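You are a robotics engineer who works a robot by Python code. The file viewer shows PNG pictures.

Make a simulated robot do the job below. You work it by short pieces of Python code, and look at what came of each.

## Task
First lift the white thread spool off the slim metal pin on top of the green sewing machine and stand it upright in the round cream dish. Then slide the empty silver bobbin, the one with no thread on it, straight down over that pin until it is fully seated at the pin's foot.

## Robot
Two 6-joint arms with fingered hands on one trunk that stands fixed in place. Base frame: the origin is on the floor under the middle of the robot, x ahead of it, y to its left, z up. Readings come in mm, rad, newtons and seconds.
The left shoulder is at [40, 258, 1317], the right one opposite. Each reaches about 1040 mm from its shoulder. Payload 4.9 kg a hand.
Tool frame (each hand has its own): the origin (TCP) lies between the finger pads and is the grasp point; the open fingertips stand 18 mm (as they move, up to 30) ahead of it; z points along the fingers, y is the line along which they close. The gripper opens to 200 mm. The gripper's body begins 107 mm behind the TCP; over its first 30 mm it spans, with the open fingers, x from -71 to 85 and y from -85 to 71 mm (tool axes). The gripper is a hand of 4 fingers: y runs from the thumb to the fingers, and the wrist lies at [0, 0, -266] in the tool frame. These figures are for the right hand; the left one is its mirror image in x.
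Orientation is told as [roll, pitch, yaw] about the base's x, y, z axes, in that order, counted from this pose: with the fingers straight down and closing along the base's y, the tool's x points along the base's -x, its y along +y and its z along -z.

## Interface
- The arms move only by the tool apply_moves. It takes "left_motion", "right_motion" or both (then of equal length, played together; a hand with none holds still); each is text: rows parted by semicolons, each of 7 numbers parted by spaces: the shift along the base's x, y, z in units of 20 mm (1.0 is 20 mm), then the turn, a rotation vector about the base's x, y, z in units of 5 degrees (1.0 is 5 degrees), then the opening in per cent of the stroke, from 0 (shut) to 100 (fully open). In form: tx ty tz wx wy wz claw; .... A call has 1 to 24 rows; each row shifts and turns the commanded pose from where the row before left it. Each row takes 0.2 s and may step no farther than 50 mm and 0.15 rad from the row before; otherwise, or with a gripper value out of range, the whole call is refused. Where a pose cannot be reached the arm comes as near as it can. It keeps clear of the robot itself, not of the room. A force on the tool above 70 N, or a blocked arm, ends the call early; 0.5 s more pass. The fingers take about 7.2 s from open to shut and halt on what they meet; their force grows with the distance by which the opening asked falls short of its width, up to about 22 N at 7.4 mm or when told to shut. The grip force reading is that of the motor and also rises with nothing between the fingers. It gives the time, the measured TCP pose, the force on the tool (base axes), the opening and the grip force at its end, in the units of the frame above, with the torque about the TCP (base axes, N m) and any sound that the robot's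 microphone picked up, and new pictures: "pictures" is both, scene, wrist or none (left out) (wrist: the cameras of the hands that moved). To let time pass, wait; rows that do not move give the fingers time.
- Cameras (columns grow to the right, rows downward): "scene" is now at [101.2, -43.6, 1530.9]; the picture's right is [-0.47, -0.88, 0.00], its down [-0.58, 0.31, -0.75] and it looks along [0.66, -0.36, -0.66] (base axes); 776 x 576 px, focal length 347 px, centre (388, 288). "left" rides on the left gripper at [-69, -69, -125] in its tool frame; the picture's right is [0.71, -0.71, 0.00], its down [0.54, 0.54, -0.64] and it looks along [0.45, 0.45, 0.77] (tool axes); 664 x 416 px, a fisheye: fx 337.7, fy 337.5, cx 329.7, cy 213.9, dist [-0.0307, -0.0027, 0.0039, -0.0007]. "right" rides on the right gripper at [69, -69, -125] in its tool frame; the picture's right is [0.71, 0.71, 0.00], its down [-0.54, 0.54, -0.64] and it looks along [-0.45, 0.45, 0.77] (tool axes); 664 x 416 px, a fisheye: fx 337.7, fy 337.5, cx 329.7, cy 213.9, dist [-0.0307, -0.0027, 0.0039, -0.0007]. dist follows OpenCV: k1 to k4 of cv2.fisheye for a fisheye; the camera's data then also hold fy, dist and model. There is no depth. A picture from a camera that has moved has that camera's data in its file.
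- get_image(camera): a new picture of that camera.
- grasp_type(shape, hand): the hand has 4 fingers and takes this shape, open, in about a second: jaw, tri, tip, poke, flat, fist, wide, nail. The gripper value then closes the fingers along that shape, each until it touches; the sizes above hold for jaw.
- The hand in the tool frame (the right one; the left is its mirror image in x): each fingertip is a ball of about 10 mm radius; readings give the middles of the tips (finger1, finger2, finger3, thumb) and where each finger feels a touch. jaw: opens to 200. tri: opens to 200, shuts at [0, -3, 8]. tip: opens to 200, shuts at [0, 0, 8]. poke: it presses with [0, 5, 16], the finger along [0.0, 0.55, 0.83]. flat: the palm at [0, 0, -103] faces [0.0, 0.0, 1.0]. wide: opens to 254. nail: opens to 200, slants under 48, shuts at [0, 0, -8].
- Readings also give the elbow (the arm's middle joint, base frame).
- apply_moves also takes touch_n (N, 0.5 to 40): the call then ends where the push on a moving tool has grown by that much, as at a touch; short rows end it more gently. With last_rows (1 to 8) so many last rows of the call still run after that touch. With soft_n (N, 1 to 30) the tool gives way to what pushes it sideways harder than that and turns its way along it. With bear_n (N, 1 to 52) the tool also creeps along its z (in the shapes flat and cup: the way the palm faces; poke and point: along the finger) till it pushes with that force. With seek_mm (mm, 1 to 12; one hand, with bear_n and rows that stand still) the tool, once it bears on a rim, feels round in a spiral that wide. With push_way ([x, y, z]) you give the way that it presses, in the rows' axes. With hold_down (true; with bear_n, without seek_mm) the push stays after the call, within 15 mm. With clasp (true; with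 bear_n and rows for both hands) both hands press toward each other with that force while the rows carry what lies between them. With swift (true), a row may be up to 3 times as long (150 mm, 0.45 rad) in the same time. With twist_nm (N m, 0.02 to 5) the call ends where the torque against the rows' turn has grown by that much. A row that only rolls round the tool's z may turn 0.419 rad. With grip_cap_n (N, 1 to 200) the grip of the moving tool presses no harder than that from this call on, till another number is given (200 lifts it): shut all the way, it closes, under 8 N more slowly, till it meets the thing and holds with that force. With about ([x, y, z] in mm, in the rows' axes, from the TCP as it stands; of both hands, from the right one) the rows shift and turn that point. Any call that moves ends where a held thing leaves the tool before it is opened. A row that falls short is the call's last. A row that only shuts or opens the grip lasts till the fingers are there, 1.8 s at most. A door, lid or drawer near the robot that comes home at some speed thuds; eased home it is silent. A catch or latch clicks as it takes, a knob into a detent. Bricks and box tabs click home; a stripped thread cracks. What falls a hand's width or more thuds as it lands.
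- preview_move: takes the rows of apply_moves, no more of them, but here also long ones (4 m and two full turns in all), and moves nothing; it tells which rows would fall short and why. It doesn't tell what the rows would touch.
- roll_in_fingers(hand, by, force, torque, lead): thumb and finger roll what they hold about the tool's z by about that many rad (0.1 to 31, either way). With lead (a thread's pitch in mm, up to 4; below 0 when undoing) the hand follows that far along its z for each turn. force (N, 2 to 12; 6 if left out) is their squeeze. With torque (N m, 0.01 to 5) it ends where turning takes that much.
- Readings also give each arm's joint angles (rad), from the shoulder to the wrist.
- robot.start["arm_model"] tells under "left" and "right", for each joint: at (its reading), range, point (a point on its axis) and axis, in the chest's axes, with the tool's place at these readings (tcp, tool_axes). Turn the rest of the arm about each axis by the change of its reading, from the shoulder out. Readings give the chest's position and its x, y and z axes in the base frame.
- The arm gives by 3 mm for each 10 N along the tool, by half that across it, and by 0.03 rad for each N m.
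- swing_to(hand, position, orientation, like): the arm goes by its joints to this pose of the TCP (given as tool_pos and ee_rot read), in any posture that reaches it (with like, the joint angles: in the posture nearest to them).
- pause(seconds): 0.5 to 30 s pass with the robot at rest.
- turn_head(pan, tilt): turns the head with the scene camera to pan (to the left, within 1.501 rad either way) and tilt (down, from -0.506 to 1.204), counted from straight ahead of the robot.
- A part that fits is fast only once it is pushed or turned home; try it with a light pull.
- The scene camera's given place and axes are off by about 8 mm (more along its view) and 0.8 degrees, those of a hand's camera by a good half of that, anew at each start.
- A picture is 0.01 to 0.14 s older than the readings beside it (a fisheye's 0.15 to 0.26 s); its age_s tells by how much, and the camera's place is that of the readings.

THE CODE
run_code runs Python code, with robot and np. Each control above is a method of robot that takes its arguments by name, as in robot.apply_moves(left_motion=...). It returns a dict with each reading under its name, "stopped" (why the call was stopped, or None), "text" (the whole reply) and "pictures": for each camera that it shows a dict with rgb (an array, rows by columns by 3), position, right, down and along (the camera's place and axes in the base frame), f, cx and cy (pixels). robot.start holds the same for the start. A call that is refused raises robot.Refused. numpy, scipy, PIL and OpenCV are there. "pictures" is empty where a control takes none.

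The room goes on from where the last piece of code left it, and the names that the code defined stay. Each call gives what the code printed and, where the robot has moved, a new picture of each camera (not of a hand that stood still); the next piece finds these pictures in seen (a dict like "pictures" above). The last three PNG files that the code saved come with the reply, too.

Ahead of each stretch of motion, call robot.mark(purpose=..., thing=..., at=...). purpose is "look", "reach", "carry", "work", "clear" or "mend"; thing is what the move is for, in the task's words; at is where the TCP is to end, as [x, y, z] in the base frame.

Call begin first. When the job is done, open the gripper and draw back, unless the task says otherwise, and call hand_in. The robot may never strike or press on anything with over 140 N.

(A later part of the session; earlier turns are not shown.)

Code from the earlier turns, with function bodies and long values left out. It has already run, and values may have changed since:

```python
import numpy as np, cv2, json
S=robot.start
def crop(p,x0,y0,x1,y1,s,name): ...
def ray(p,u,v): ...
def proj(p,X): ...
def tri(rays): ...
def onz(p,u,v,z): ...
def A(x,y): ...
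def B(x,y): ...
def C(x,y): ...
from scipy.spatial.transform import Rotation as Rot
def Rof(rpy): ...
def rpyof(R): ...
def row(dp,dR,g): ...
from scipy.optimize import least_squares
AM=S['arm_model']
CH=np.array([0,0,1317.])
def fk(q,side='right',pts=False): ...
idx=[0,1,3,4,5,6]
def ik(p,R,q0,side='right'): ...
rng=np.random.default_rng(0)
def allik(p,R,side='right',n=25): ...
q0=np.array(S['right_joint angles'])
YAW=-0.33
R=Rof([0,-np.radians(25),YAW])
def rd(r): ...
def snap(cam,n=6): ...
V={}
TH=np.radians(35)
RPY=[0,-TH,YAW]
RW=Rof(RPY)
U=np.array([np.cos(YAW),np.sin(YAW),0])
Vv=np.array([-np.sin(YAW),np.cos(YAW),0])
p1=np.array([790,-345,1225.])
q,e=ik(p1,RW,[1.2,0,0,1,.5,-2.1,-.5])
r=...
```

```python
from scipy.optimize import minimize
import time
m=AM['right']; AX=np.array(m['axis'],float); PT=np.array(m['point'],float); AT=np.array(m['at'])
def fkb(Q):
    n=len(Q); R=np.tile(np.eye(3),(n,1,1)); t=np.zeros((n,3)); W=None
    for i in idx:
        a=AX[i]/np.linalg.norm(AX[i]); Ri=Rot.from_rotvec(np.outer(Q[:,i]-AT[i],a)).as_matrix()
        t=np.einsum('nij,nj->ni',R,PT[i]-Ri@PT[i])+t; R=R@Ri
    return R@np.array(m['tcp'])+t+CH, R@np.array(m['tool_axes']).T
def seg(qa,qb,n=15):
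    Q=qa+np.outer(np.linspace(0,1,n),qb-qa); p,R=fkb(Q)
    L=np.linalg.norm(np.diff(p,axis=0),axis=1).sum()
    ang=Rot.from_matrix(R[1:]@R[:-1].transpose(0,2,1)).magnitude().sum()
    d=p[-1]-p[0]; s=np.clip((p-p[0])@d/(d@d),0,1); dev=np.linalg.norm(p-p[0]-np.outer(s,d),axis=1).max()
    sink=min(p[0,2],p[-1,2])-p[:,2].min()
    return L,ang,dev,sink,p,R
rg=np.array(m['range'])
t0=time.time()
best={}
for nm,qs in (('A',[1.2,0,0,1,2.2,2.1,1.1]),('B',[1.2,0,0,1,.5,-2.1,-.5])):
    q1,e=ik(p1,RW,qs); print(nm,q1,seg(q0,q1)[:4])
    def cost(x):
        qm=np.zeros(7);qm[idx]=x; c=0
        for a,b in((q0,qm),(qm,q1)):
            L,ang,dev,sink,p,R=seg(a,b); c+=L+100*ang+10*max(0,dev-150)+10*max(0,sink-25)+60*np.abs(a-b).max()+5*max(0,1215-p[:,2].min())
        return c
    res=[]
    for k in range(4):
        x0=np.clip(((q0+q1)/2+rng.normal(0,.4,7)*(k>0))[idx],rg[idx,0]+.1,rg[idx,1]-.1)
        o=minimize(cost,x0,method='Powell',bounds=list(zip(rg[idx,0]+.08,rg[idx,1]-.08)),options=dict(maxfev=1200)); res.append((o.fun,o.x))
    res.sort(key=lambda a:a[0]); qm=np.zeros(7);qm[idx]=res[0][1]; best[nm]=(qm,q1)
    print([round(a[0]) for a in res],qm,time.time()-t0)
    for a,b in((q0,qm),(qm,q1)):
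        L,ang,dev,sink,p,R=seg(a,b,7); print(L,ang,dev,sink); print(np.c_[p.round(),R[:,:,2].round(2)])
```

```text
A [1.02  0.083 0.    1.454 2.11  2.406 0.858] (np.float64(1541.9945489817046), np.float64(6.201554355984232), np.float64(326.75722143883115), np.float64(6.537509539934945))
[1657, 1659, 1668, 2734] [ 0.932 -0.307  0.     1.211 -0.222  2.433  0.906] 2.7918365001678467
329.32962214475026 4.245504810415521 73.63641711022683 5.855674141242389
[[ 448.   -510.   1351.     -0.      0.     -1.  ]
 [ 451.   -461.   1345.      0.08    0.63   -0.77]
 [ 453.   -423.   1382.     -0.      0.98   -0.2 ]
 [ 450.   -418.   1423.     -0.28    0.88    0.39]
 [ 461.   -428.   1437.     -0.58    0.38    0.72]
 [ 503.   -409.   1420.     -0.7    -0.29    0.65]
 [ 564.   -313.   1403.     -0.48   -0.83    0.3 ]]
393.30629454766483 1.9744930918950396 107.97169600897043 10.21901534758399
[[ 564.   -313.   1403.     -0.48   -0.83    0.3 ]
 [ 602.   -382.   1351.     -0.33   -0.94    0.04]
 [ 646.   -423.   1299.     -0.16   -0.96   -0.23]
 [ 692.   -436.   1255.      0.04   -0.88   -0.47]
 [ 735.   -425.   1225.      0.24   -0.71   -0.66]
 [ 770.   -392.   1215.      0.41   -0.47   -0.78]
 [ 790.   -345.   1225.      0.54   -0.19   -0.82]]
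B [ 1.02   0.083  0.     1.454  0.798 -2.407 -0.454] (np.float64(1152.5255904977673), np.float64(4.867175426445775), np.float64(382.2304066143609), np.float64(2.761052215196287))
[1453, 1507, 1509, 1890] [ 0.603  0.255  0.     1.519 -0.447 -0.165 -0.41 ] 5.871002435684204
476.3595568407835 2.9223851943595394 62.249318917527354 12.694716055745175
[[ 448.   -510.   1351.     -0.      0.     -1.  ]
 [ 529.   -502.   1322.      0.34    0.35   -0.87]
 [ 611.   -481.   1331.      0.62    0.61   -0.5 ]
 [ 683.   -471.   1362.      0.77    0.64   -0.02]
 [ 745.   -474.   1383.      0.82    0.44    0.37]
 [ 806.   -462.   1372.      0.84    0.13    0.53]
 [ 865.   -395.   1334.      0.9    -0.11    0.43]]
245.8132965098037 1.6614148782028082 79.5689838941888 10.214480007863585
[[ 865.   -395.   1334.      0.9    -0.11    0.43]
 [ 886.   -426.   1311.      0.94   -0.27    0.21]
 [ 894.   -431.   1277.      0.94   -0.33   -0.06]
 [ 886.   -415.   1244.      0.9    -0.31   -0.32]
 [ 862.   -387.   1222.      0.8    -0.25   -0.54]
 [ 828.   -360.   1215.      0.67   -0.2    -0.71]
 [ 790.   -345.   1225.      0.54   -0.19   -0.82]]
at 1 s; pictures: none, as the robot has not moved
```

```python
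q1=best['B'][1]
TIPS=np.array([[146,0,-8],[0,110,8],[-146,0,-8],[0,-110,8.]])
for q6 in (-.7,-1.0,-1.3):
    def mk(x): 
        return np.array([x[0],x[1],0,x[2],x[3],q6,x[4]])
    def cost(x):
        qm=mk(x); L,ang,dev,sink,p,R=seg(q0,qm)
        tz=(p[:,None,:]+np.einsum('nij,kj->nki',R,TIPS))[:,:,2].min()
        c=L+100*ang+10*max(0,dev-140)+10*max(0,sink-20)+60*np.abs(q0-qm).max()+5*max(0,1170-tz)
        c+=np.linalg.norm(p[-1]-p1)+100*Rot.from_matrix(R[-1]@RW.T).magnitude()
        return c
    ii=[0,1,3,4,6]
    o=minimize(cost,best['B'][0][ii],method='Nelder-Mead',bounds=list(zip(rg[ii,0]+.25,rg[ii,1]-.25)),options=dict(maxfev=2500))
    qm=mk(o.x); L,ang,dev,sink,p,R=seg(q0,qm,9); print(q6,o.fun,qm,L,ang,dev,sink,rpyof(R[-1])); print(np.c_[p.round(),R[:,:,2].round(2)])
    best[q6]=qm
    q=qm; rv=Rot.from_matrix(RW@R[-1].T).as_rotvec()
    for s in np.linspace(0,1,6):
        q,e=ik(p[-1]+(p1-p[-1])*s,Rot.from_rotvec(rv*s).as_matrix()@R[-1],q); print('    ',q,round(e,1))
```

```text
-0.7 1171.722019058529 [ 0.488  0.076  0.     1.781 -0.701 -0.7   -0.47 ] 448.477713420267 3.307490283849142 61.223187467950886 21.065244374850636 [ 2.547 -1.222 -3.006]
[[ 448.   -510.   1351.     -0.      0.     -1.  ]
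 [ 518.   -507.   1305.      0.28    0.24   -0.93]
 [ 591.   -481.   1288.      0.53    0.46   -0.71]
 [ 656.   -451.   1302.      0.72    0.59   -0.37]
 [ 707.   -434.   1333.      0.83    0.56    0.02]
 [ 742.   -434.   1361.      0.87    0.37    0.34]
 [ 766.   -441.   1368.      0.86    0.07    0.51]
 [ 784.   -436.   1349.      0.85   -0.23    0.48]
 [ 794.   -402.   1309.      0.85   -0.45    0.28]]
     [ 0.488  0.076  0.     1.781 -0.701 -0.7   -0.47 ] 0.0
     [ 0.534  0.069  0.     1.858 -0.261 -1.026 -0.74 ] 0.0
     [ 0.627  0.069  0.     1.861  0.033 -1.401 -0.789] 0.0
     [ 0.749  0.075  0.     1.792  0.287 -1.768 -0.733] 0.0
     [ 0.883  0.08   0.     1.655  0.538 -2.105 -0.614] 0.0
     [ 1.02   0.083  0.     1.454  0.798 -2.407 -0.454] 0.0
-1.0 1256.104265356767 [ 0.52  -0.125  0.     1.769 -0.786 -1.    -1.486] 492.8038007935828 3.970651144150256 103.35058069978408 0.0 [-1.68  -0.747  0.972]
[[ 448.   -510.   1351.     -0.      0.     -1.  ]
 [ 527.   -512.   1302.      0.31    0.24   -0.92]
 [ 609.   -487.   1287.      0.59    0.46   -0.66]
 [ 679.   -460.   1305.      0.79    0.55   -0.28]
 [ 729.   -449.   1338.      0.88    0.46    0.13]
 [ 760.   -454.   1361.      0.88    0.2     0.43]
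 [ 777.   -459.   1355.      0.84   -0.15    0.51]
 [ 784.   -441.   1319.      0.81   -0.46    0.38]
 [ 781.   -382.   1270.      0.78   -0.62    0.08]]
     [ 0.52  -0.125  0.     1.769 -0.786 -1.    -1.486] 0.0
     [ 0.613 -0.15   0.     1.763 -0.541 -1.299 -1.426] 0.0
     [ 0.72  -0.13   0.     1.726 -0.275 -1.617 -1.269] 0.0
     [ 0.831 -0.074  0.     1.66   0.042 -1.927 -1.036] 0.0
     [ 0.932  0.002  0.     1.568  0.411 -2.2   -0.75 ] 0.0
     [ 1.02   0.083  0.     1.454  0.798 -2.407 -0.454] 0.0
-1.3 1288.489723274979 [ 0.323  0.653  0.     2.263  0.56  -1.3   -0.169] 543.6439222676374 3.137586498263591 140.18703834134539 0.0 [ 1.365 -1.039 -1.489]
[[ 448.   -510.   1351.     -0.      0.     -1.  ]
 [ 515.   -457.   1309.      0.26    0.3    -0.92]
 [ 576.   -391.   1316.      0.49    0.58   -0.65]
 [ 623.   -347.   1363.      0.67    0.7    -0.27]
 [ 655.   -345.   1415.      0.79    0.61    0.11]
 [ 676.   -375.   1439.      0.87    0.37    0.33]
 [ 690.   -405.   1418.      0.94    0.1     0.33]
 [ 693.   -408.   1362.      0.99   -0.08    0.15]
 [ 681.   -371.   1295.      0.99   -0.1    -0.1 ]]
     [ 0.323  0.653  0.     2.263  0.56  -1.3   -0.169] 0.0
     [ 0.479  0.49   0.     2.17   0.724 -1.6   -0.319] 0.0
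     [ 0.626  0.346  0.     2.044  0.803 -1.882 -0.391] 0.0
     [ 0.761  0.232  0.     1.885  0.833 -2.116 -0.423] 0.0
     [ 0.89   0.146  0.     1.69   0.83  -2.293 -0.438] 0.0
     [ 1.02   0.083  0.     1.454  0.798 -2.407 -0.454] 0.0
at 1 s; pictures: none, as the robot has not moved
```

```python
qm=best[-.7]; pm,Rm=fk(qm)
robot.mark(purpose='reach',thing='white thread spool',at=[855,-268,1126])
try:
    r=robot.swing_to(hand='right',position=pm.tolist(),orientation=rpyof(Rm).tolist(),like=qm.tolist()); rd(r)
except robot.Refused as ex: print('refused',ex)
```

```text
refused it found no way there; nothing moved
at 1 s; pictures: scene
```

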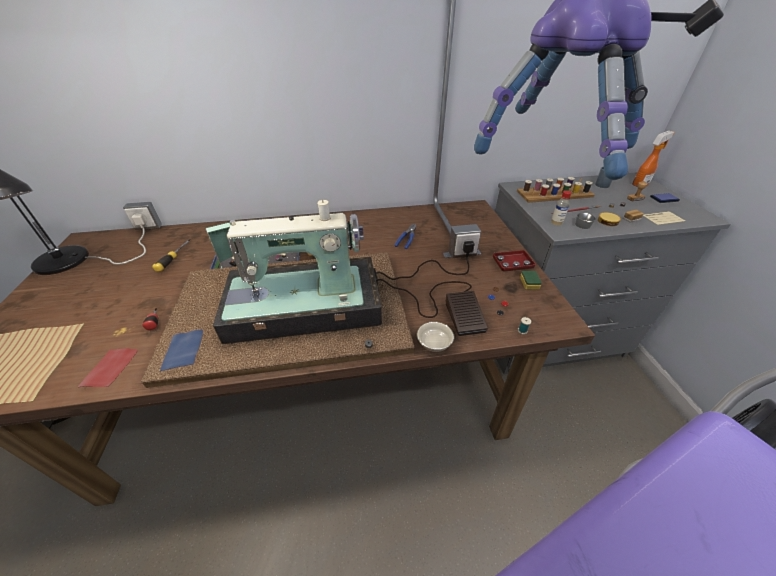

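```python
def tryswing(qm):
    pm,Rm=fk(qm)
    try:
        t=time.time()
        r=robot.swing_to(hand='right',position=pm.tolist(),orientation=rpyof(Rm).tolist(),like=[float(x) for x in qm]); rd(r); return r
    except robot.Refused as ex: print('refused',qm,pm.round(),ex,round(time.time()-t,1))
for qm in (best[-1.3],best['B'][0],best[-1.0]):
    r=tryswing(qm)
    if r: break
```

```text
None t 6.7 pos [680.6, -371.6, 1294.6] rot [1.361, -1.038, -1.482] F [0.0, -1.1, -0.3] w 199.6 g 0.1 
 tips [[143.6, 0.0, -11.0], [0.1, 108.8, 8.0], [-144.3, 0.1, -10.3], [-0.6, -109.9, 8.4]] q [-0.293, 2.485, 0.0, 2.262, 0.23, -1.047, 1.773]
at 7 s; pictures: scene, right
```

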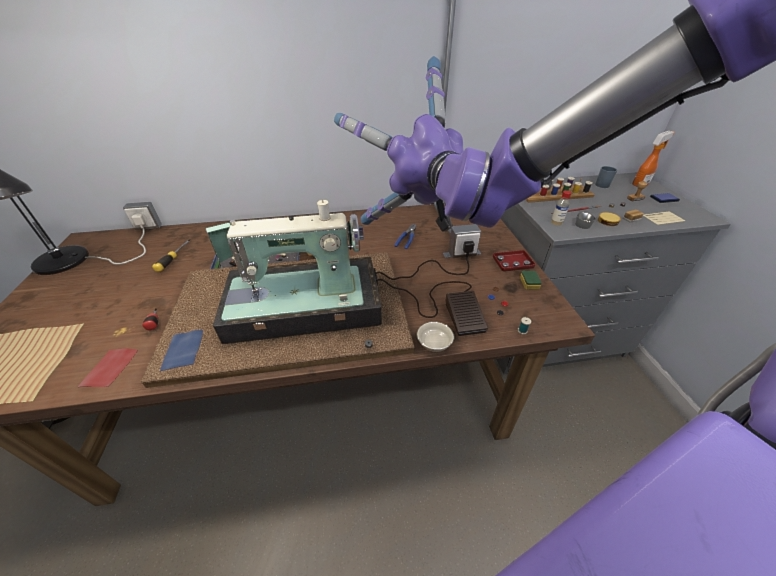

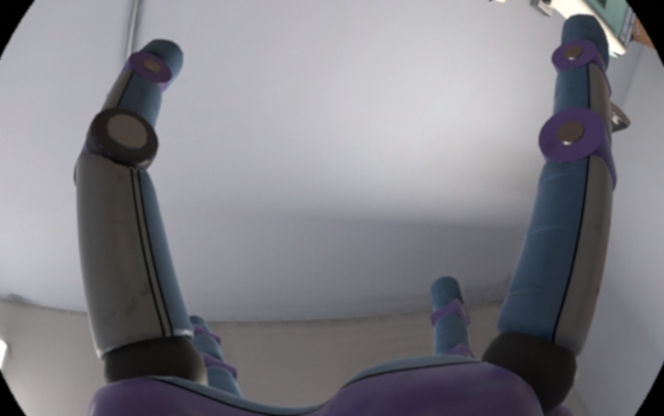

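```python
qc=np.array(r['right_joint angles']); last=r
print(r['text'][-600:])
print(seg(q0,qc)[:4])
L,ang,dev,sink,p,R=seg(qc,q1,11); print(L,ang,dev,sink); 
tz=(p[:,None,:]+np.einsum('nij,kj->nki',R,TIPS))
print(np.c_[p.round(),R[:,:,2].round(2),np.array([t[t[:,2].argmin()] for t in tz]).round(),np.array([fk(qc+(q1-qc)*s,pts=True)[2][3] for s in np.linspace(0,1,11)]).round()])
```

```text
.829, -1.84]
left_elbow: [-57.5, 469.2, 1614.4]
right_tool_pos: [680.6, -371.6, 1294.6]
right_ee_rot: [1.361, -1.038, -1.482]
right_contact_force: [0.0, -1.1, -0.3]
right_torque: [0.01, 0.0, 0.0]
right_width: 199.6
right_grasp_force: 0.1
right_shape: tip
right_fingertips: [[143.6, 0.0, -11.0], [0.1, 108.8, 8.0], [-144.3, 0.1, -10.3], [-0.6, -109.9, 8.4]]
right_joint angles: [-0.293, 2.485, 0.0, 2.262, 0.23, -1.047, 1.773]
right_elbow: [159.0, -485.8, 1590.9]
chest position: [1.6, 0.1, 1316.0]
chest axes: [[1.0, 0.0, 0.0], [0.0, 1.0, 0.0001], [0.0, -0.0001, 1.0]]
head pan, tilt: [-0.492, 0.716]
(np.float64(384.8824040119163), np.float64(1.7823845815166408), np.float64(53.47191787146076), np.float64(14.512790907443787))
1082.172452975672 2.8659089855990176 417.7289912207449 29.512196631287225
[[ 681.   -371.   1295.      0.99   -0.09   -0.11  666.   -296.   1170.    157.   -486.   1591.  ]
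 [ 683.   -468.   1392.      0.95   -0.28    0.11  710.   -400.   1266.    110.   -550.   1542.  ]
 [ 658.   -571.   1450.      0.84   -0.49    0.23  715.   -515.   1328.     78.   -597.   1473.  ]
 [ 623.   -666.   1461.      0.69   -0.69    0.22  696.   -620.   1343.     65.   -624.   1392.  ]
 [ 596.   -737.   1429.      0.56   -0.82    0.11  669.   -693.   1311.     76.   -631.   1308.  ]
 [ 590.   -772.   1369.      0.47   -0.88   -0.08  652.   -718.   1247.    108.   -616.   1230.  ]
 [ 610.   -764.   1298.      0.43   -0.85   -0.3   649.   -692.   1177.    158.   -581.   1168.  ]
 [ 652.   -711.   1236.      0.44   -0.74   -0.5   657.   -620.   1122.    218.   -527.   1126.  ]
 [ 707.   -618.   1199.      0.48   -0.57   -0.66  668.   -520.   1098.    281.   -457.   1110.  ]
 [ 758.   -492.   1195.      0.52   -0.38   -0.77  674.   -410.   1108.    335.   -377.   1119.  ]
 [ 790.   -345.   1225.      0.54   -0.19   -0.82  673.   -305.   1148.    374.   -289.   1150.  ]]
at 7 s; pictures: none, as the robot has not moved
```

```python
def wdev(p,R):
    w=p-266*R[:,:,2]; d=w[-1]-w[0]; s=np.clip((w-w[0])@d/(d@d),0,1)
    return np.linalg.norm(w-w[0]-np.outer(s,d),axis=1).max(), min(w[0,2],w[-1,2])-w[:,2].min()
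cands=[]
for q2 in (.5,.35,.2):
  for dv in (60,120):
    ii=[0,3,4,5,6]
    def mk(x): return np.array([x[0],q2,0,*x[1:]])
    def cost(x):
        qm=mk(x); L,ang,dev,sink,p,R=seg(qc,qm)
        tz=(p[:,None,:]+np.einsum('nij,kj->nki',R,TIPS))[:,:,2].min()
        c=L+150*ang+10*max(0,dev-dv)+10*max(0,sink-15)+60*np.abs(qc-qm).max()+5*max(0,1130-tz)
        c+=1.1*(np.linalg.norm(p[-1]-p1)+150*Rot.from_matrix(R[-1]@RW.T).magnitude())
        return c
    o=minimize(cost,best[-1.3][ii],method='Nelder-Mead',bounds=list(zip(rg[ii,0]+.1,rg[ii,1]-.1)),options=dict(maxfev=2500))
    qm=mk(o.x); L,ang,dev,sink,p,R=seg(qc,qm,7); print(q2,dv,round(o.fun),qm,round(L),round(ang,2),round(dev),round(sink),wdev(p,R)); print(np.c_[p.round(),R[:,:,2].round(2)])
    cands.append((o.fun,qm))
```

```text
0.5 60 666 [ 0.077  0.5    0.     2.413  0.104 -1.182 -0.106] 148 0.2 60 7 (np.float64(57.505338526233196), np.float64(5.029717287381345))
[[ 681.   -371.   1295.      0.99   -0.09   -0.11]
 [ 665.   -406.   1291.      0.99   -0.13   -0.07]
 [ 651.   -425.   1280.      0.99   -0.16   -0.04]
 [ 640.   -428.   1268.      0.98   -0.19   -0.01]
 [ 633.   -417.   1259.      0.98   -0.21    0.01]
 [ 629.   -396.   1258.      0.97   -0.23    0.02]
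 [ 626.   -367.   1264.      0.97   -0.23    0.03]]
0.5 120 661 [ 0.138  0.5    0.     2.286  0.078 -0.978 -0.337] 162 0.28 74 8 (np.float64(65.3995657550752), np.float64(0.0))
[[ 681.   -371.   1295.      0.99   -0.09   -0.11]
 [ 671.   -411.   1297.      0.99   -0.13   -0.07]
 [ 662.   -436.   1290.      0.99   -0.15   -0.03]
 [ 658.   -443.   1278.      0.99   -0.17   -0.  ]
 [ 658.   -432.   1268.      0.98   -0.17    0.03]
 [ 662.   -407.   1265.      0.98   -0.18    0.07]
 [ 668.   -370.   1273.      0.98   -0.17    0.1 ]]
0.35 60 691 [ 0.084  0.35   0.     2.413  0.005 -1.15  -0.255] 147 0.27 60 9 (np.float64(64.66099307126268), np.float64(8.52885138091483))
[[ 681.   -371.   1295.      0.99   -0.09   -0.11]
 [ 665.   -406.   1290.      0.99   -0.12   -0.06]
 [ 650.   -424.   1278.      0.99   -0.15   -0.02]
 [ 640.   -426.   1267.      0.98   -0.18    0.02]
 [ 632.   -414.   1260.      0.98   -0.21    0.05]
 [ 627.   -392.   1261.      0.97   -0.25    0.06]
 [ 624.   -365.   1269.      0.96   -0.28    0.06]]
0.35 120 674 [ 0.143  0.35   0.     2.279 -0.022 -0.973 -0.328] 171 0.27 78 8 (np.float64(73.29358917003864), np.float64(2.6291910083714356))
[[ 681.   -371.   1295.      0.99   -0.09   -0.11]
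 [ 671.   -413.   1297.      0.99   -0.12   -0.06]
 [ 662.   -438.   1289.      0.99   -0.15   -0.02]
 [ 657.   -445.   1276.      0.98   -0.17    0.03]
 [ 658.   -434.   1264.      0.98   -0.2     0.06]
 [ 662.   -406.   1260.      0.97   -0.22    0.09]
 [ 668.   -367.   1268.      0.97   -0.23    0.11]]
0.2 60 718 [ 0.093  0.2    0.     2.413 -0.091 -1.119 -0.398] 146 0.35 59 11 (np.float64(71.76726592481727), np.float64(12.913120897782392))
[[ 681.   -371.   1295.      0.99   -0.09   -0.11]
 [ 664.   -406.   1289.      0.99   -0.12   -0.06]
 [ 650.   -423.   1277.      0.99   -0.14   -0.01]
 [ 639.   -423.   1267.      0.98   -0.18    0.04]
 [ 631.   -411.   1261.      0.97   -0.23    0.08]
 [ 625.   -389.   1263.      0.96   -0.28    0.09]
 [ 620.   -363.   1273.      0.94   -0.32    0.08]]
0.2 120 702 [ 0.159  0.2    0.     2.29  -0.079 -0.988 -0.423] 182 0.29 80 11 (np.float64(78.74569051033544), np.float64(9.332978778748156))
[[ 681.   -371.   1295.      0.99   -0.09   -0.11]
 [ 670.   -414.   1296.      0.99   -0.12   -0.05]
 [ 660.   -439.   1287.      0.99   -0.15   -0.  ]
 [ 655.   -443.   1273.      0.98   -0.18    0.05]
 [ 655.   -429.   1262.      0.97   -0.22    0.08]
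 [ 659.   -399.   1260.      0.96   -0.25    0.1 ]
 [ 665.   -355.   1271.      0.96   -0.26    0.11]]
at 7 s; pictures: none, as the robot has not moved
```

```python
robot.mark(purpose='reach',thing='white thread spool',at=[855,-268,1126])
for k in (3,2,5):
    r=tryswing(cands[k][1])
    if r: last=r; break
```

```text
refused [ 0.143  0.35   0.     2.279 -0.022 -0.973 -0.328] [ 668. -367. 1268.] it found no way there; nothing moved 0.1
refused [ 0.084  0.35   0.     2.413  0.005 -1.15  -0.255] [ 624. -365. 1269.] it found no way there; nothing moved 0.1
refused [ 0.159  0.2    0.     2.29  -0.079 -0.988 -0.423] [ 665. -355. 1271.] it found no way there; nothing moved 0.1
at 7 s; pictures: scene
```

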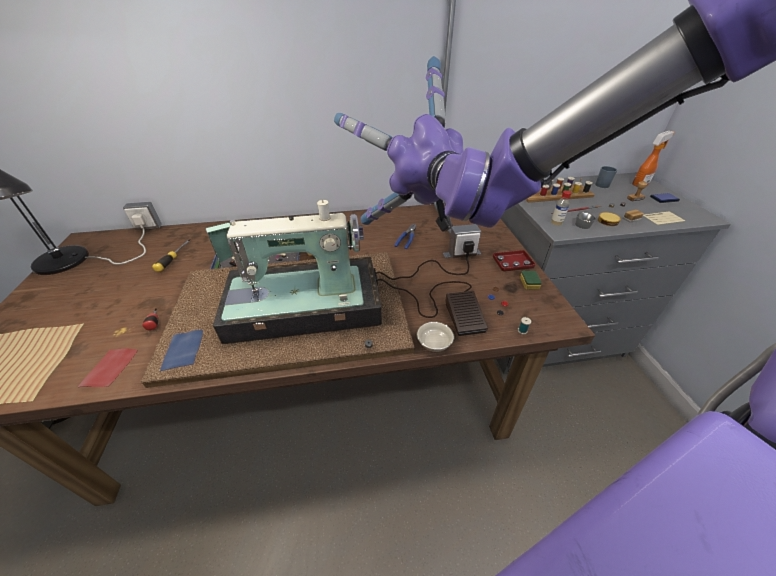

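```python
def pose(r): return np.array(r['right_tool_pos']),Rof(r['right_ee_rot'])
def rows_from(p0,R0_,ps,Rs,gs):
    out=[];pp,RR=p0,R0_
    for p,R,g in zip(ps,Rs,gs):
        out.append(row(p-pp,R@RR.T,g)); pp,RR=p,R
    return ';'.join(out)
cp,cR=pose(last)
for k in (3,2,5):
    pm,Rm=fk(cands[k][1])
    print(robot.preview_move(right_motion=rows_from(cp,cR,[pm],[Rm],[100]))['text'])
    L,ang,dev,sink,p,R=seg(qc,cands[k][1],13)
    pr=robot.preview_move(right_motion=rows_from(cp,cR,list(p[1:])+[p1],list(R[1:])+[RW],[100]*20)); print(pr['text']); print()
print(pr.keys())
print([a for a in dir(robot) if not a.startswith('_')])
```

```text
right hand would fall short: row 1 (row 1: joint 2 at its end (1 is at the shoulder); short by 20.0 mm and 0.192 rad; another posture of the arm reaches the last pose)
right fingertips at the last pose, as now bent (base frame): [[687.0, -305.0, 1139.0], [694.0, -272.0, 1318.0], [629.0, -422.0, 1396.0], [659.0, -465.0, 1221.0]]
right hand would fall short: row 11, 12, 13 (row 11: joint 2 at its end (1 is at the shoulder); short by 7.0 mm and 0.0 rad; another posture of the arm reaches the last pose)
right fingertips at the last pose, as now bent (base frame): [[673.0, -304.0, 1151.0], [830.0, -243.0, 1219.0], [895.0, -381.0, 1317.0], [759.0, -450.0, 1219.0]]

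right hand would fall short: row 1 (row 1: joint 2 at its end (1 is at the shoulder); short by 31.0 mm and 0.14 rad; another posture of the arm reaches the last pose)
right fingertips at the last pose, as now bent (base frame): [[640.0, -300.0, 1141.0], [655.0, -273.0, 1320.0], [587.0, -423.0, 1396.0], [607.0, -461.0, 1219.0]]
right hand would fall short: row 11, 12, 13 (row 11: joint 2 at its end (1 is at the shoulder); short by 5.0 mm and 0.0 rad; another posture of the arm reaches the last pose)
right fingertips at the last pose, as now bent (base frame): [[673.0, -304.0, 1151.0], [830.0, -243.0, 1219.0], [896.0, -380.0, 1317.0], [759.0, -450.0, 1219.0]]

right hand would fall short: row 1 (row 1: joint 2 at its end (1 is at the shoulder); short by 26.0 mm and 0.227 rad; another posture of the arm reaches the last pose)
right fingertips at the last pose, as now bent (base frame): [[686.0, -292.0, 1143.0], [693.0, -262.0, 1322.0], [623.0, -412.0, 1397.0], [652.0, -453.0, 1222.0]]
right hand would fall short: row 11, 12, 13 (row 11: joint 2 at its end (1 is at the shoulder); short by 22.0 mm and 0.017 rad; another posture of the arm reaches the last pose)
right fingertips at the last pose, as now bent (base frame): [[673.0, -305.0, 1151.0], [830.0, -243.0, 1219.0], [896.0, -381.0, 1317.0], [759.0, -450.0, 1219.0]]

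dict_keys(['stopped', 'text', 'right hand would fall short', 'right fingertips at the last pose, as now bent (base frame)', 'pictures'])
['Refused', 'start']
at 7 s; pictures: scene
```

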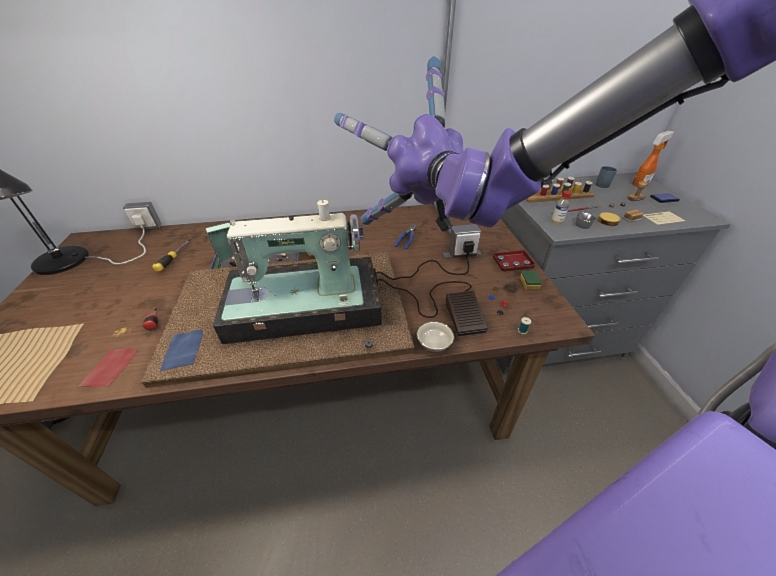

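```python
def design(wk,N=24,wq=60):
    s=np.linspace(0,1,N+1)
    Q0=qc+np.outer(s,q1-qc)
    ii=[0,3,4,5,6]
    def mkQ(x):
        Q=Q0.copy(); Q[1:-1,ii]=x.reshape(-1,5); return Q
    mid=(Q0[1:,1]+Q0[:-1,1])/2; ws=np.exp(-((mid-np.pi/2)/.16)**2)
    def f(x):
        Q=mkQ(x); p,R=fkb(Q); dp=np.diff(p,axis=0); dr=Rot.from_matrix(R[1:]@R[:-1].transpose(0,2,1)).as_rotvec(); dq=np.diff(Q,axis=0)
        return np.r_[dp.ravel(),200*dr.ravel(),wq*dq.ravel(),(wk*ws[:,None]*dq[:,ii]).ravel(),1.*np.diff(dp,axis=0).ravel(),200*np.diff(dr,axis=0).ravel(),1000*np.maximum(0,Q[:,3]-2.35)]
    o=least_squares(f,Q0[1:-1,ii].ravel(),max_nfev=40)
    return mkQ(o.x)
DS={}
for wk in (0,150,400):
    Q=design(wk); p,R=fkb(Q); DS[wk]=Q
    print(wk,np.linalg.norm(np.diff(p,axis=0),axis=1).sum(),Rot.from_matrix(R[1:]@R[:-1].transpose(0,2,1)).magnitude().sum(),Rot.from_matrix(R[1:]@R[:-1].transpose(0,2,1)).magnitude().max())
    print(np.c_[Q,p.round(),R[:,:,0].round(2)][::3])
    print(robot.preview_move(right_motion=rows_from(cp,cR,p[1:],R[1:],[100]*24))['text'])
```

```text
0 212.6135363396394 1.0217721407480864 0.11905225716124927
[[  -0.293    2.485    0.       2.262    0.23    -1.047    1.773  681.    -371.    1295.      -0.05     0.51    -0.86 ]
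 [  -0.184    2.185    0.       2.278    0.257   -0.88     1.345  667.    -386.    1286.      -0.12     0.49    -0.86 ]
 [  -0.074    1.885    0.       2.275    0.436   -0.799    0.851  659.    -396.    1276.      -0.18     0.48    -0.86 ]
 [   0.045    1.584    0.       2.253    0.703   -0.845    0.357  658.    -403.    1265.      -0.24     0.47    -0.85 ]
 [   0.19     1.284    0.       2.204    0.962   -1.034   -0.044  666.    -406.    1255.      -0.31     0.45    -0.84 ]
 [   0.366    0.984    0.       2.117    1.138   -1.349   -0.296  684.    -405.    1245.      -0.4      0.41    -0.82 ]
 [   0.566    0.684    0.       1.985    1.198   -1.742   -0.411  712.    -398.    1236.      -0.51     0.36    -0.78 ]
 [   0.781    0.383    0.       1.789    1.118   -2.141   -0.439  748.    -380.    1229.      -0.64     0.3     -0.7  ]
 [   1.02     0.083    0.       1.454    0.798   -2.407   -0.454  790.    -345.    1225.      -0.77     0.27    -0.57 ]]
right hand would fall short: row 20, 21, 22, 23, 24 (row 20: joint 2 at its end (1 is at the shoulder); short by 14.0 mm and 0.07 rad; another posture of the arm reaches the last pose)
right fingertips at the last pose, as now bent (base frame): [[673.0, -305.0, 1151.0], [830.0, -243.0, 1219.0], [895.0, -381.0, 1318.0], [759.0, -450.0, 1219.0]]
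150 219.49432900703027 1.0533461433368088 0.1212587300179233
[[  -0.293    2.485    0.       2.262    0.23    -1.047    1.773  681.    -371.    1295.      -0.05     0.51    -0.86 ]
 [  -0.165    2.185    0.       2.28     0.301   -0.862    1.294  665.    -386.    1287.      -0.14     0.49    -0.86 ]
 [  -0.039    1.885    0.       2.275    0.549   -0.796    0.748  656.    -397.    1279.      -0.21     0.47    -0.85 ]
 [   0.054    1.584    0.       2.264    0.724   -0.878    0.368  655.    -403.    1266.      -0.24     0.48    -0.85 ]
 [   0.156    1.284    0.       2.23     0.86    -1.024    0.061  664.    -404.    1252.      -0.26     0.48    -0.84 ]
 [   0.339    0.984    0.       2.14     1.076   -1.324   -0.241  682.    -404.    1243.      -0.37     0.44    -0.82 ]
 [   0.548    0.684    0.       2.002    1.168   -1.721   -0.388  711.    -397.    1235.      -0.49     0.38    -0.78 ]
 [   0.773    0.383    0.       1.798    1.107   -2.13    -0.432  748.    -380.    1228.      -0.63     0.32    -0.71 ]
 [   1.02     0.083    0.       1.454    0.798   -2.407   -0.454  790.    -345.    1225.      -0.77     0.27    -0.57 ]]
right hand would fall short: row 20, 21, 22, 23, 24 (row 20: joint 2 at its end (1 is at the shoulder); short by 14.0 mm and 0.07 rad; another posture of the arm reaches the last pose)
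right fingertips at the last pose, as now bent (base frame): [[673.0, -305.0, 1151.0], [830.0, -243.0, 1219.0], [895.0, -381.0, 1318.0], [759.0, -450.0, 1219.0]]
400 222.53669506440036 1.2390737379624368 0.12572342934871134
[[  -0.293    2.485    0.       2.262    0.23    -1.047    1.773  681.    -371.    1295.      -0.05     0.51    -0.86 ]
 [  -0.154    2.185    0.       2.281    0.327   -0.851    1.249  664.    -386.    1289.      -0.15     0.47    -0.87 ]
 [  -0.019    1.885    0.       2.275    0.61    -0.796    0.663  654.    -397.    1281.      -0.24     0.44    -0.87 ]
 [   0.047    1.584    0.       2.267    0.701   -0.869    0.399  655.    -401.    1265.      -0.23     0.49    -0.84 ]
 [   0.116    1.284    0.       2.241    0.76    -0.972    0.188  664.    -400.    1248.      -0.22     0.55    -0.8  ]
 [   0.308    0.984    0.       2.153    1.021   -1.269   -0.167  683.    -399.    1240.      -0.33     0.5     -0.8  ]
 [   0.53     0.684    0.       2.012    1.144   -1.684   -0.349  711.    -394.    1233.      -0.47     0.43    -0.77 ]
 [   0.766    0.383    0.       1.803    1.099   -2.114   -0.415  748.    -378.    1227.      -0.62     0.34    -0.71 ]
 [   1.02     0.083    0.       1.454    0.798   -2.407   -0.454  790.    -345.    1225.      -0.77     0.27    -0.57 ]]
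every row is in reach
right fingertips at the last pose, as now bent (base frame): [[673.0, -305.0, 1151.0], [830.0, -243.0, 1219.0], [896.0, -381.0, 1317.0], [759.0, -450.0, 1219.0]]
at 7 s; pictures: scene
```

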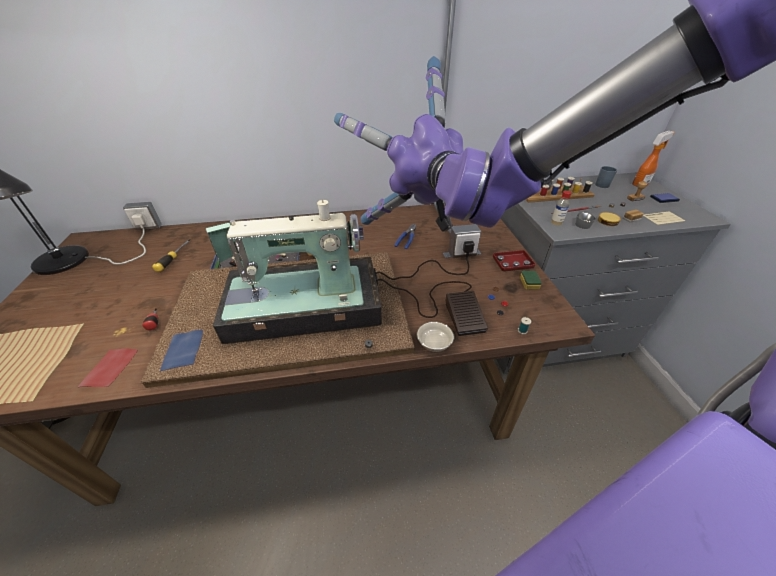

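```python
DS[800]=design(800); DS[1500]=design(1500)
for wk in (400,800,1500):
    Q=DS[wk]; p,R=fkb(Q)
    print(wk,np.linalg.norm(np.diff(p,axis=0),axis=1).sum(),Rot.from_matrix(R[1:]@R[:-1].transpose(0,2,1)).magnitude().sum(),Rot.from_matrix(R[1:]@R[:-1].transpose(0,2,1)).magnitude().max())
    ss=np.r_[3,6,8,np.arange(9,16,.5),16,18,20,22,24]
    Qs=np.array([np.interp(ss,np.arange(25),Q[:,j]) for j in range(7)]).T; ps,Rs=fkb(Qs)
    out=[]
    for dy in (-3,-2,-1,0,1,2):
        a=robot.preview_move(right_motion=rows_from(cp,cR,p[1:]+[0,dy,0],R[1:],[100]*24))['text'].startswith('every')
        b=robot.preview_move(right_motion=rows_from(cp,cR,ps+[0,dy,0],Rs,[100]*24))['text'].startswith('every')
        out.append((dy,a,b))
    print(out)
robot.mark(purpose='look',thing='free space for the elbow on the way to the white thread spool',at=cp.tolist())
r=robot.turn_head(pan=-1.1,tilt=0.6)
```

```text
400 222.53669506440036 1.2390737379624368 0.12572342934871134
[(-3, False, True), (-2, True, True), (-1, True, True), (0, True, False), (1, False, False), (2, False, False)]
800 226.02984789860068 1.410561621819008 0.13058213477064243
[(-3, False, True), (-2, True, True), (-1, True, True), (0, True, False), (1, False, False), (2, False, False)]
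1500 233.54499203878459 1.564446643408416 0.13543920048223354
[(-3, False, True), (-2, True, True), (-1, True, True), (0, True, False), (1, False, False), (2, False, False)]
at 8 s; pictures: scene
```

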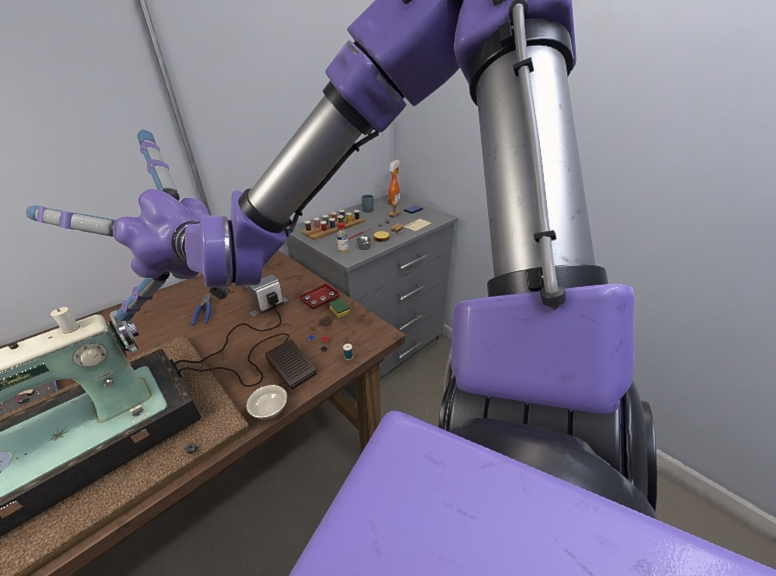

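```python
V['side']=dict(scene=snap('scene'))
robot.mark(purpose='reach',thing='white thread spool',at=[855,-268,1126])
robot.turn_head(pan=-0.492,tilt=0.716)
Q=DS[800]; p,R=fkb(Q); p=p+[0,-1.5,0]; p[-1]=p1; R[-1]=RW
gs=np.linspace(100,34,25)
r=robot.apply_moves(right_motion=rows_from(cp,cR,p[1:18],R[1:18],gs[1:18])); rd(r); last=r
CMD=[p[17].copy(),R[17].copy(),gs[17]]
if r['right_joint angles'][1]<1.4 and not r['stopped']:
    r=robot.apply_moves(right_motion=rows_from(p[17],R[17],p[18:],R[18:],gs[18:])); rd(r); last=r
    CMD=[p1.copy(),RW.copy(),gs[-1]]
```

```text
None t 13.4 pos [700.4, -394.2, 1231.0] rot [0.823, -0.87, -0.902] F [-0.8, 0.1, -0.3] w 106.7 g 0.0 
 tips [[145.7, -0.1, -13.4], [-0.3, 63.2, 7.4], [-144.7, 0.2, -11.5], [0.4, -62.6, 8.2]] q [-0.281, 2.354, 0.0, 2.077, 0.36, -0.417, 1.19]
at 13 s; pictures: scene, right
```

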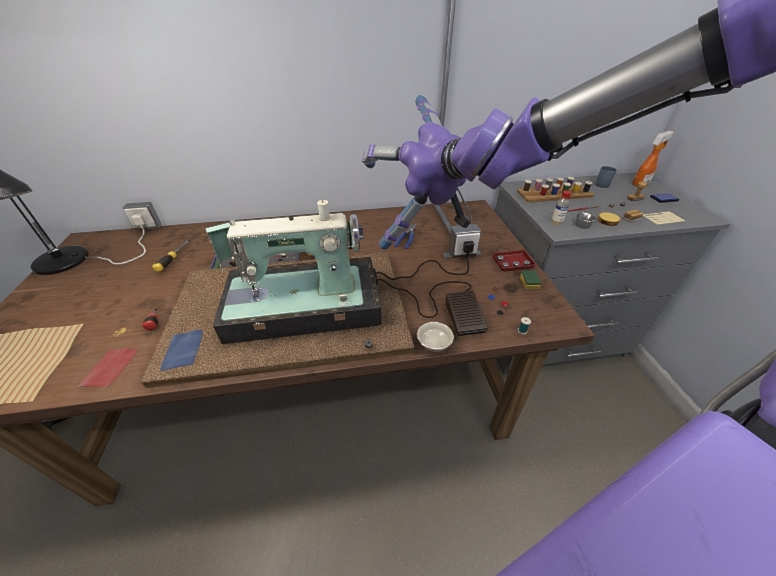

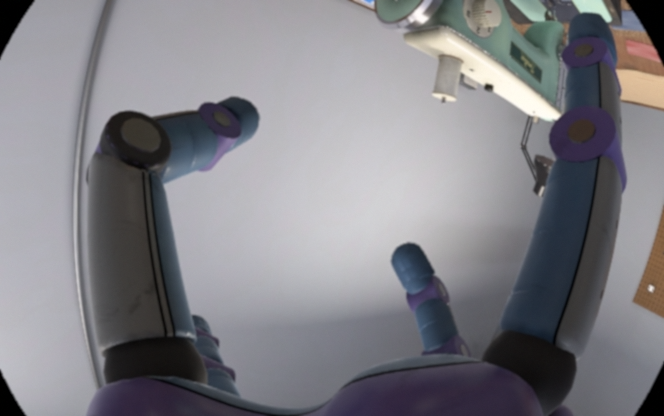

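```python
V['v0']=dict(r=last,right=snap('right'),scene=snap('scene'))
qc=np.array(last['right_joint angles']); cp,cR=pose(last)
def elbow(q): return fk(q,pts=True)[2][3]
def clear(p,R):
    # least height of the finger tips/camera above machine (z 1145) or table (z 860)
    pts=(p[:,None,:]+np.einsum('nij,kj->nki',R,np.r_[TIPS,[[90,-90,-135]]])).reshape(-1,3)
    u=pts@U; v=pts@Vv
    dm=np.linalg.norm(np.c_[np.maximum(0,845-u),np.maximum(0,-70-v),np.maximum(0,pts[:,2]-1145)],axis=1)
    return min(dm.min(),(pts[:,2]-880).min())
cands=[]
for de in (300,200,130,80,30):
    q2=.42; ii=[0,3,4,5,6]
    def mk(x): return np.array([x[0],q2,0,*x[1:]])
    def cost(x):
        qm=mk(x); L,ang,dev,sink,p,R=seg(qc,qm)
        ez=1317-374.6*np.cos(q2)*np.cos(qm[0])
        c=L+150*ang+10*max(0,dev-175)+10*max(0,sink-30)+60*np.abs(qc-qm).max()+10*max(0,60-clear(p,R))+10*max(0,p[-1,2]-ez-de)
        c+=1.1*(np.linalg.norm(p[-1]-p1)+150*Rot.from_matrix(R[-1]@RW.T).magnitude())
        return c
    os_=[minimize(cost,x0,method='Nelder-Mead',bounds=list(zip(rg[ii,0]+.1,rg[ii,1]-.1)),options=dict(maxfev=1500)) for x0 in (best[-1.3][ii],q1[ii])]
    o=min(os_,key=lambda o:o.fun)
    qm=mk(o.x); L,ang,dev,sink,p,R=seg(qc,qm,7); print(de,round(o.fun),qm,round(L),round(ang,2),round(dev),round(sink),elbow(qm).round(),clear(p,R)); print(np.c_[p.round(),R[:,:,2].round(2)][[3,6]])
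    cands.append((o.fun,qm))
```

```text
300 618 [ 0.165  0.42   0.     2.198  0.227 -0.99  -0.457] 160 0.49 57 7 [ 128. -410.  986.] 90.69166897014189
[[ 687.   -449.   1227.      0.99   -0.02   -0.13]
 [ 698.   -356.   1222.      0.99   -0.11   -0.03]]
200 637 [ 0.112  0.42   0.     2.179  0.257 -0.977 -0.52 ] 185 0.44 66 0 [ 111. -410.  982.] 102.11663543548717
[[ 686.   -452.   1206.      0.99   -0.02   -0.16]
 [ 697.   -353.   1177.      0.99   -0.09   -0.1 ]]
130 713 [-0.014  0.42   0.     2.173  0.273 -0.901 -0.471] 224 0.32 74 0 [  68. -410.  976.] 92.31322883426331
[[ 678.   -445.   1166.      0.97    0.01   -0.22]
 [ 678.   -342.   1105.      0.98   -0.05   -0.18]]
80 789 [-0.123  0.42   0.     2.231  0.29  -0.961 -0.365] 255 0.26 71 0 [  31. -410.  975.] 59.99999777392088
[[ 664.   -434.   1133.      0.96    0.01   -0.28]
 [ 642.   -333.   1058.      0.96   -0.04   -0.28]]
30 1238 [-0.099  0.42   0.     2.387  0.578 -1.931 -1.169] 363 1.48 98 0 [  39. -410.  975.] 59.88473504961178
[[ 630.   -489.   1125.      0.89   -0.3    -0.36]
 [ 532.   -388.   1007.      0.65   -0.33   -0.68]]
at 13 s; pictures: none, as the robot has not moved
```

```python
robot.mark(purpose='reach',thing='white thread spool',at=[855,-268,1126])
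for qm in [q1]+[c[1] for c in cands[:4]]:
    r=tryswing(qm)
    if r: last=r; break
```

```text
refused [ 1.02   0.083  0.     1.454  0.798 -2.407 -0.454] [ 790. -345. 1225.] it found no way there; nothing moved 0.1
refused [ 0.165  0.42   0.     2.198  0.227 -0.99  -0.457] [ 698. -356. 1222.] it found no way there; nothing moved 0.1
refused [ 0.112  0.42   0.     2.179  0.257 -0.977 -0.52 ] [ 697. -353. 1177.] it found no way there; nothing moved 0.1
refused [-0.014  0.42   0.     2.173  0.273 -0.901 -0.471] [ 678. -342. 1105.] it found no way there; nothing moved 0.1
refused [-0.123  0.42   0.     2.231  0.29  -0.961 -0.365] [ 642. -333. 1058.] it found no way there; nothing moved 0.1
at 13 s; pictures: scene
```

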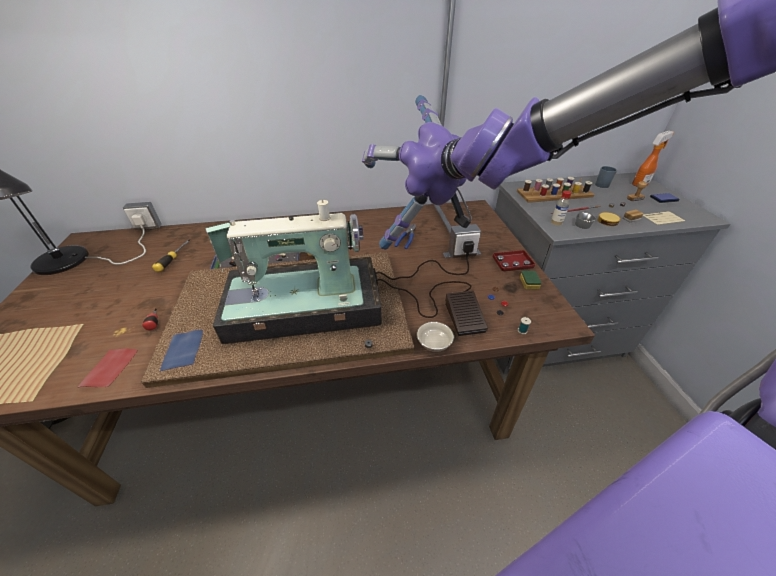

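```python
q2=1.3; ii=[0,3,4,5,6]
def mk(x): return np.array([x[0],q2,0,*x[1:]])
def cost(x):
    qm=mk(x); L,ang,dev,sink,p,R=seg(qc,qm)
    c=L+150*ang+10*max(0,sink-15)+40*np.abs(qc-qm).max()+10*max(0,60-clear(p,R))+500*max(0,qm[5]+.7)
    c+=1.1*(np.linalg.norm(p[-1]-p1)+150*Rot.from_matrix(R[-1]@RW.T).magnitude())
    return c
o=minimize(cost,DS[0][12][ii],method='Nelder-Mead',options=dict(maxfev=2500))
qm=mk(o.x); L,ang,dev,sink,p,R=seg(qc,qm,7); print(qm,L,ang,dev,sink,clear(p,R)); print(np.c_[p.round(),R[:,:,2].round(2)])
r=tryswing(qm)
if r: last=r
```

```text
[-0.005  1.3    0.     2.183  0.515 -0.7    0.136] 68.68552043256588 0.2860026487892844 27.903748415423724 0.0 135.56664093732167
[[ 700.   -394.   1232.      0.9     0.05   -0.44]
 [ 694.   -411.   1235.      0.92    0.05   -0.39]
 [ 689.   -422.   1234.      0.94    0.05   -0.34]
 [ 684.   -427.   1231.      0.95    0.06   -0.29]
 [ 680.   -425.   1227.      0.97    0.06   -0.25]
 [ 678.   -416.   1224.      0.97    0.07   -0.21]
 [ 678.   -401.   1222.      0.98    0.08   -0.18]]
None t 17.1 pos [677.2, -400.9, 1221.9] rot [1.212, -1.032, -1.173] F [1.2, -0.2, -0.1] w 106.7 g 0.0 
 tips [[145.7, -0.1, -13.4], [-0.3, 63.2, 7.4], [-145.5, 0.1, -13.2], [0.4, -62.6, 8.2]] q [-0.243, 1.84, 0.0, 2.183, 0.009, -0.642, 1.054]
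at 17 s; pictures: scene, right
```

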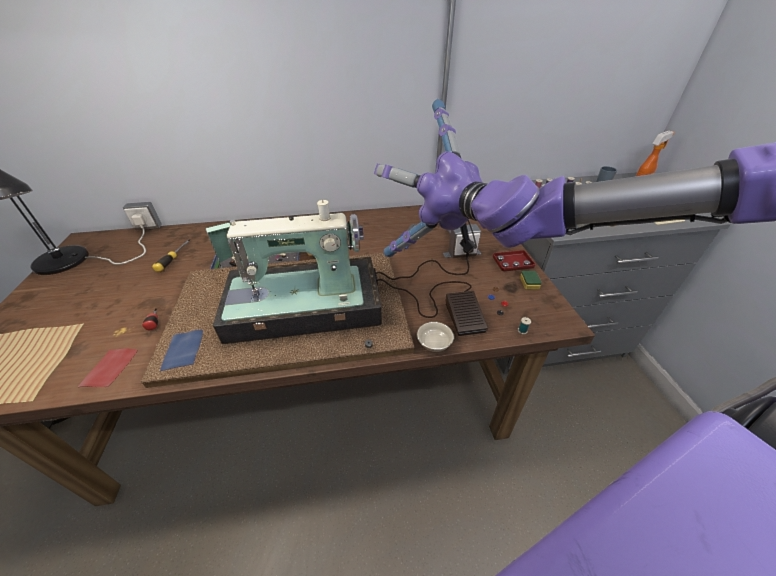

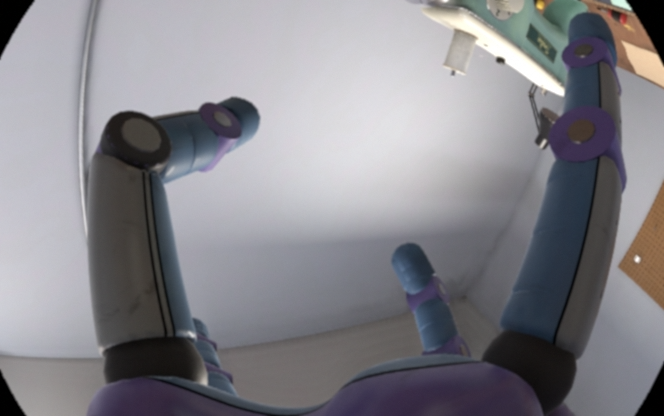

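```python
V['v1']=dict(r=last,right=snap('right'),scene=snap('scene'))
qc=np.array(last['right_joint angles']); cp,cR=pose(last)
try: robot.swing_to(hand='right',position=[2000,-300,1300],orientation=[0,-1,0])
except robot.Refused as ex: print('far:',ex)
r=None
for qm in [q1,cands[0][1]]:
    print(seg(qc,qm)[:4])
    r=tryswing(qm)
    if r: last=r; break
```

```text
far: it found no way there; nothing moved
(np.float64(781.8665456108306), np.float64(2.39478699207251), np.float64(304.2835282912702), np.float64(45.17684423816672))
refused [ 1.02   0.083  0.     1.454  0.798 -2.407 -0.454] [ 790. -345. 1225.] it found no way there; nothing moved 0.1
(np.float64(128.03396817349574), np.float64(0.33365442119379235), np.float64(37.41041536162232), np.float64(4.6644304331014155))
refused [ 0.165  0.42   0.     2.198  0.227 -0.99  -0.457] [ 698. -356. 1222.] it found no way there; nothing moved 0.1
at 17 s; pictures: scene
```

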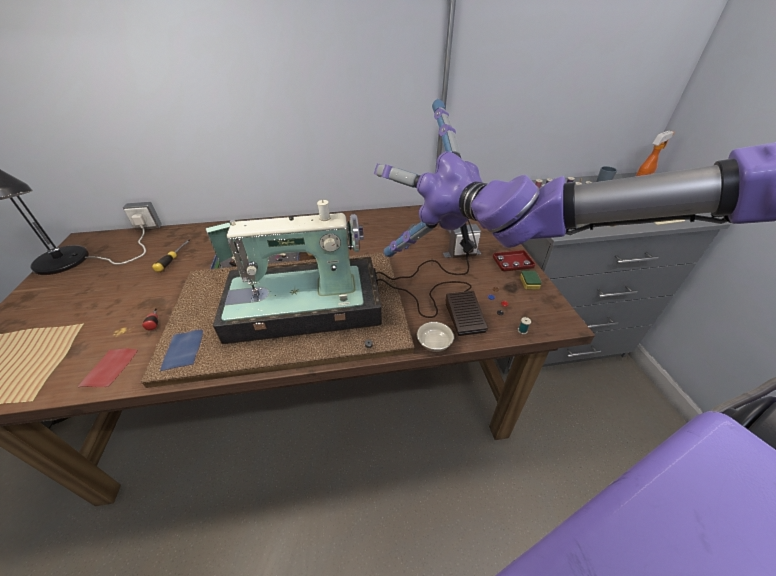

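```python
pf,Rf=fk(qc); print(pf-cp,Rot.from_matrix(Rf@cR.T).as_rotvec())
def cross_path(dq,K):
    Q=qc+np.outer(np.linspace(0,1,K+1),dq); return fkb(Q)
def interp(pa,Ra,pb,Rb,n):
    rv=Rot.from_matrix(Rb@Ra.T).as_rotvec(); s=np.linspace(0,1,n+1)[1:]
    return [pa+(pb-pa)*x for x in s],[Rot.from_rotvec(rv*x).as_matrix()@Ra for x in s]
for nm,dq in {'pure':[0,-.55,0,0,0,0,0],'level':[.2,-.55,0,0,0,0,0],'level+pitch':[.2,-.55,0,0,0,-.4,0],'pure+pitch':[0,-.55,0,0,0,-.4,0],'half':[.1,-.55,0,0,.25,-.2,-.45],'extra':[0,-.55,0,0,0,0,.3]}.items():
    for K in (5,10,18):
        p,R=cross_path(np.array(dq),K); out=''
        for dy in (-8,-6,-4,-3,-2,-1,0,1,2,3):
            ps=list(p[1:]+[0,dy,0]); Rs=list(R[1:])
            pe,Re=fk(qc+np.array(dq)+[.2,-.9,0,0,0,-.3,-.8]); ps+=[pe];Rs+=[Re]
            out+='Y' if robot.preview_move(right_motion=rows_from(p[0],R[0],ps,Rs,[50]*24))['text'].startswith('every') else '.'
        print(nm,K,out,p[-1].round(),R[-1][:,2].round(2),round(Rot.from_matrix(R[-1]@RW.T).magnitude(),2))
```

```text
[ 0.332 -0.282  0.876] [-0.003 -0.001 -0.001]
pure 5 ....YYYY.. [ 657. -412. 1141.] [ 0.99  0.04 -0.15] 1.18
pure 10 ...YYYY... [ 657. -412. 1141.] [ 0.99  0.04 -0.15] 1.18
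pure 18 ....YYYY.. [ 657. -412. 1141.] [ 0.99  0.04 -0.15] 1.18
level 5 ....YYYY.. [ 680. -412. 1267.] [1.   0.04 0.05] 1.33
level 10 ...YYYY... [ 680. -412. 1267.] [1.   0.04 0.05] 1.33
level 18 ...YYYYY.. [ 680. -412. 1267.] [1.   0.04 0.05] 1.33
level+pitch 5 .....YYYY. [ 667. -502. 1277.] [ 0.95 -0.3   0.09] 1.33
level+pitch 10 ...YYYY... [ 667. -502. 1277.] [ 0.95 -0.3   0.09] 1.33
level+pitch 18 ....YYYY.. [ 667. -502. 1277.] [ 0.95 -0.3   0.09] 1.33
pure+pitch 5 .....YYY.. [ 647. -502. 1153.] [ 0.95 -0.3  -0.1 ] 1.15
pure+pitch 10 ...YYYY... [ 647. -502. 1153.] [ 0.95 -0.3  -0.1 ] 1.15
pure+pitch 18 ....YYYY.. [ 647. -502. 1153.] [ 0.95 -0.3  -0.1 ] 1.15
half 5 ....YYYY.. [ 666. -449. 1164.] [ 0.98 -0.1  -0.2 ] 0.94
half 10 ....YYY... [ 666. -449. 1164.] [ 0.98 -0.1  -0.2 ] 0.94
half 18 .....YYY.. [ 666. -449. 1164.] [ 0.98 -0.1  -0.2 ] 0.94
extra 5 ...YYYY... [ 657. -412. 1141.] [ 0.99  0.04 -0.15] 1.4
extra 10 ...YYYY... [ 657. -412. 1141.] [ 0.99  0.04 -0.15] 1.4
extra 18 ....YYYY.. [ 657. -412. 1141.] [ 0.99  0.04 -0.15] 1.4
at 17 s; pictures: scene
```

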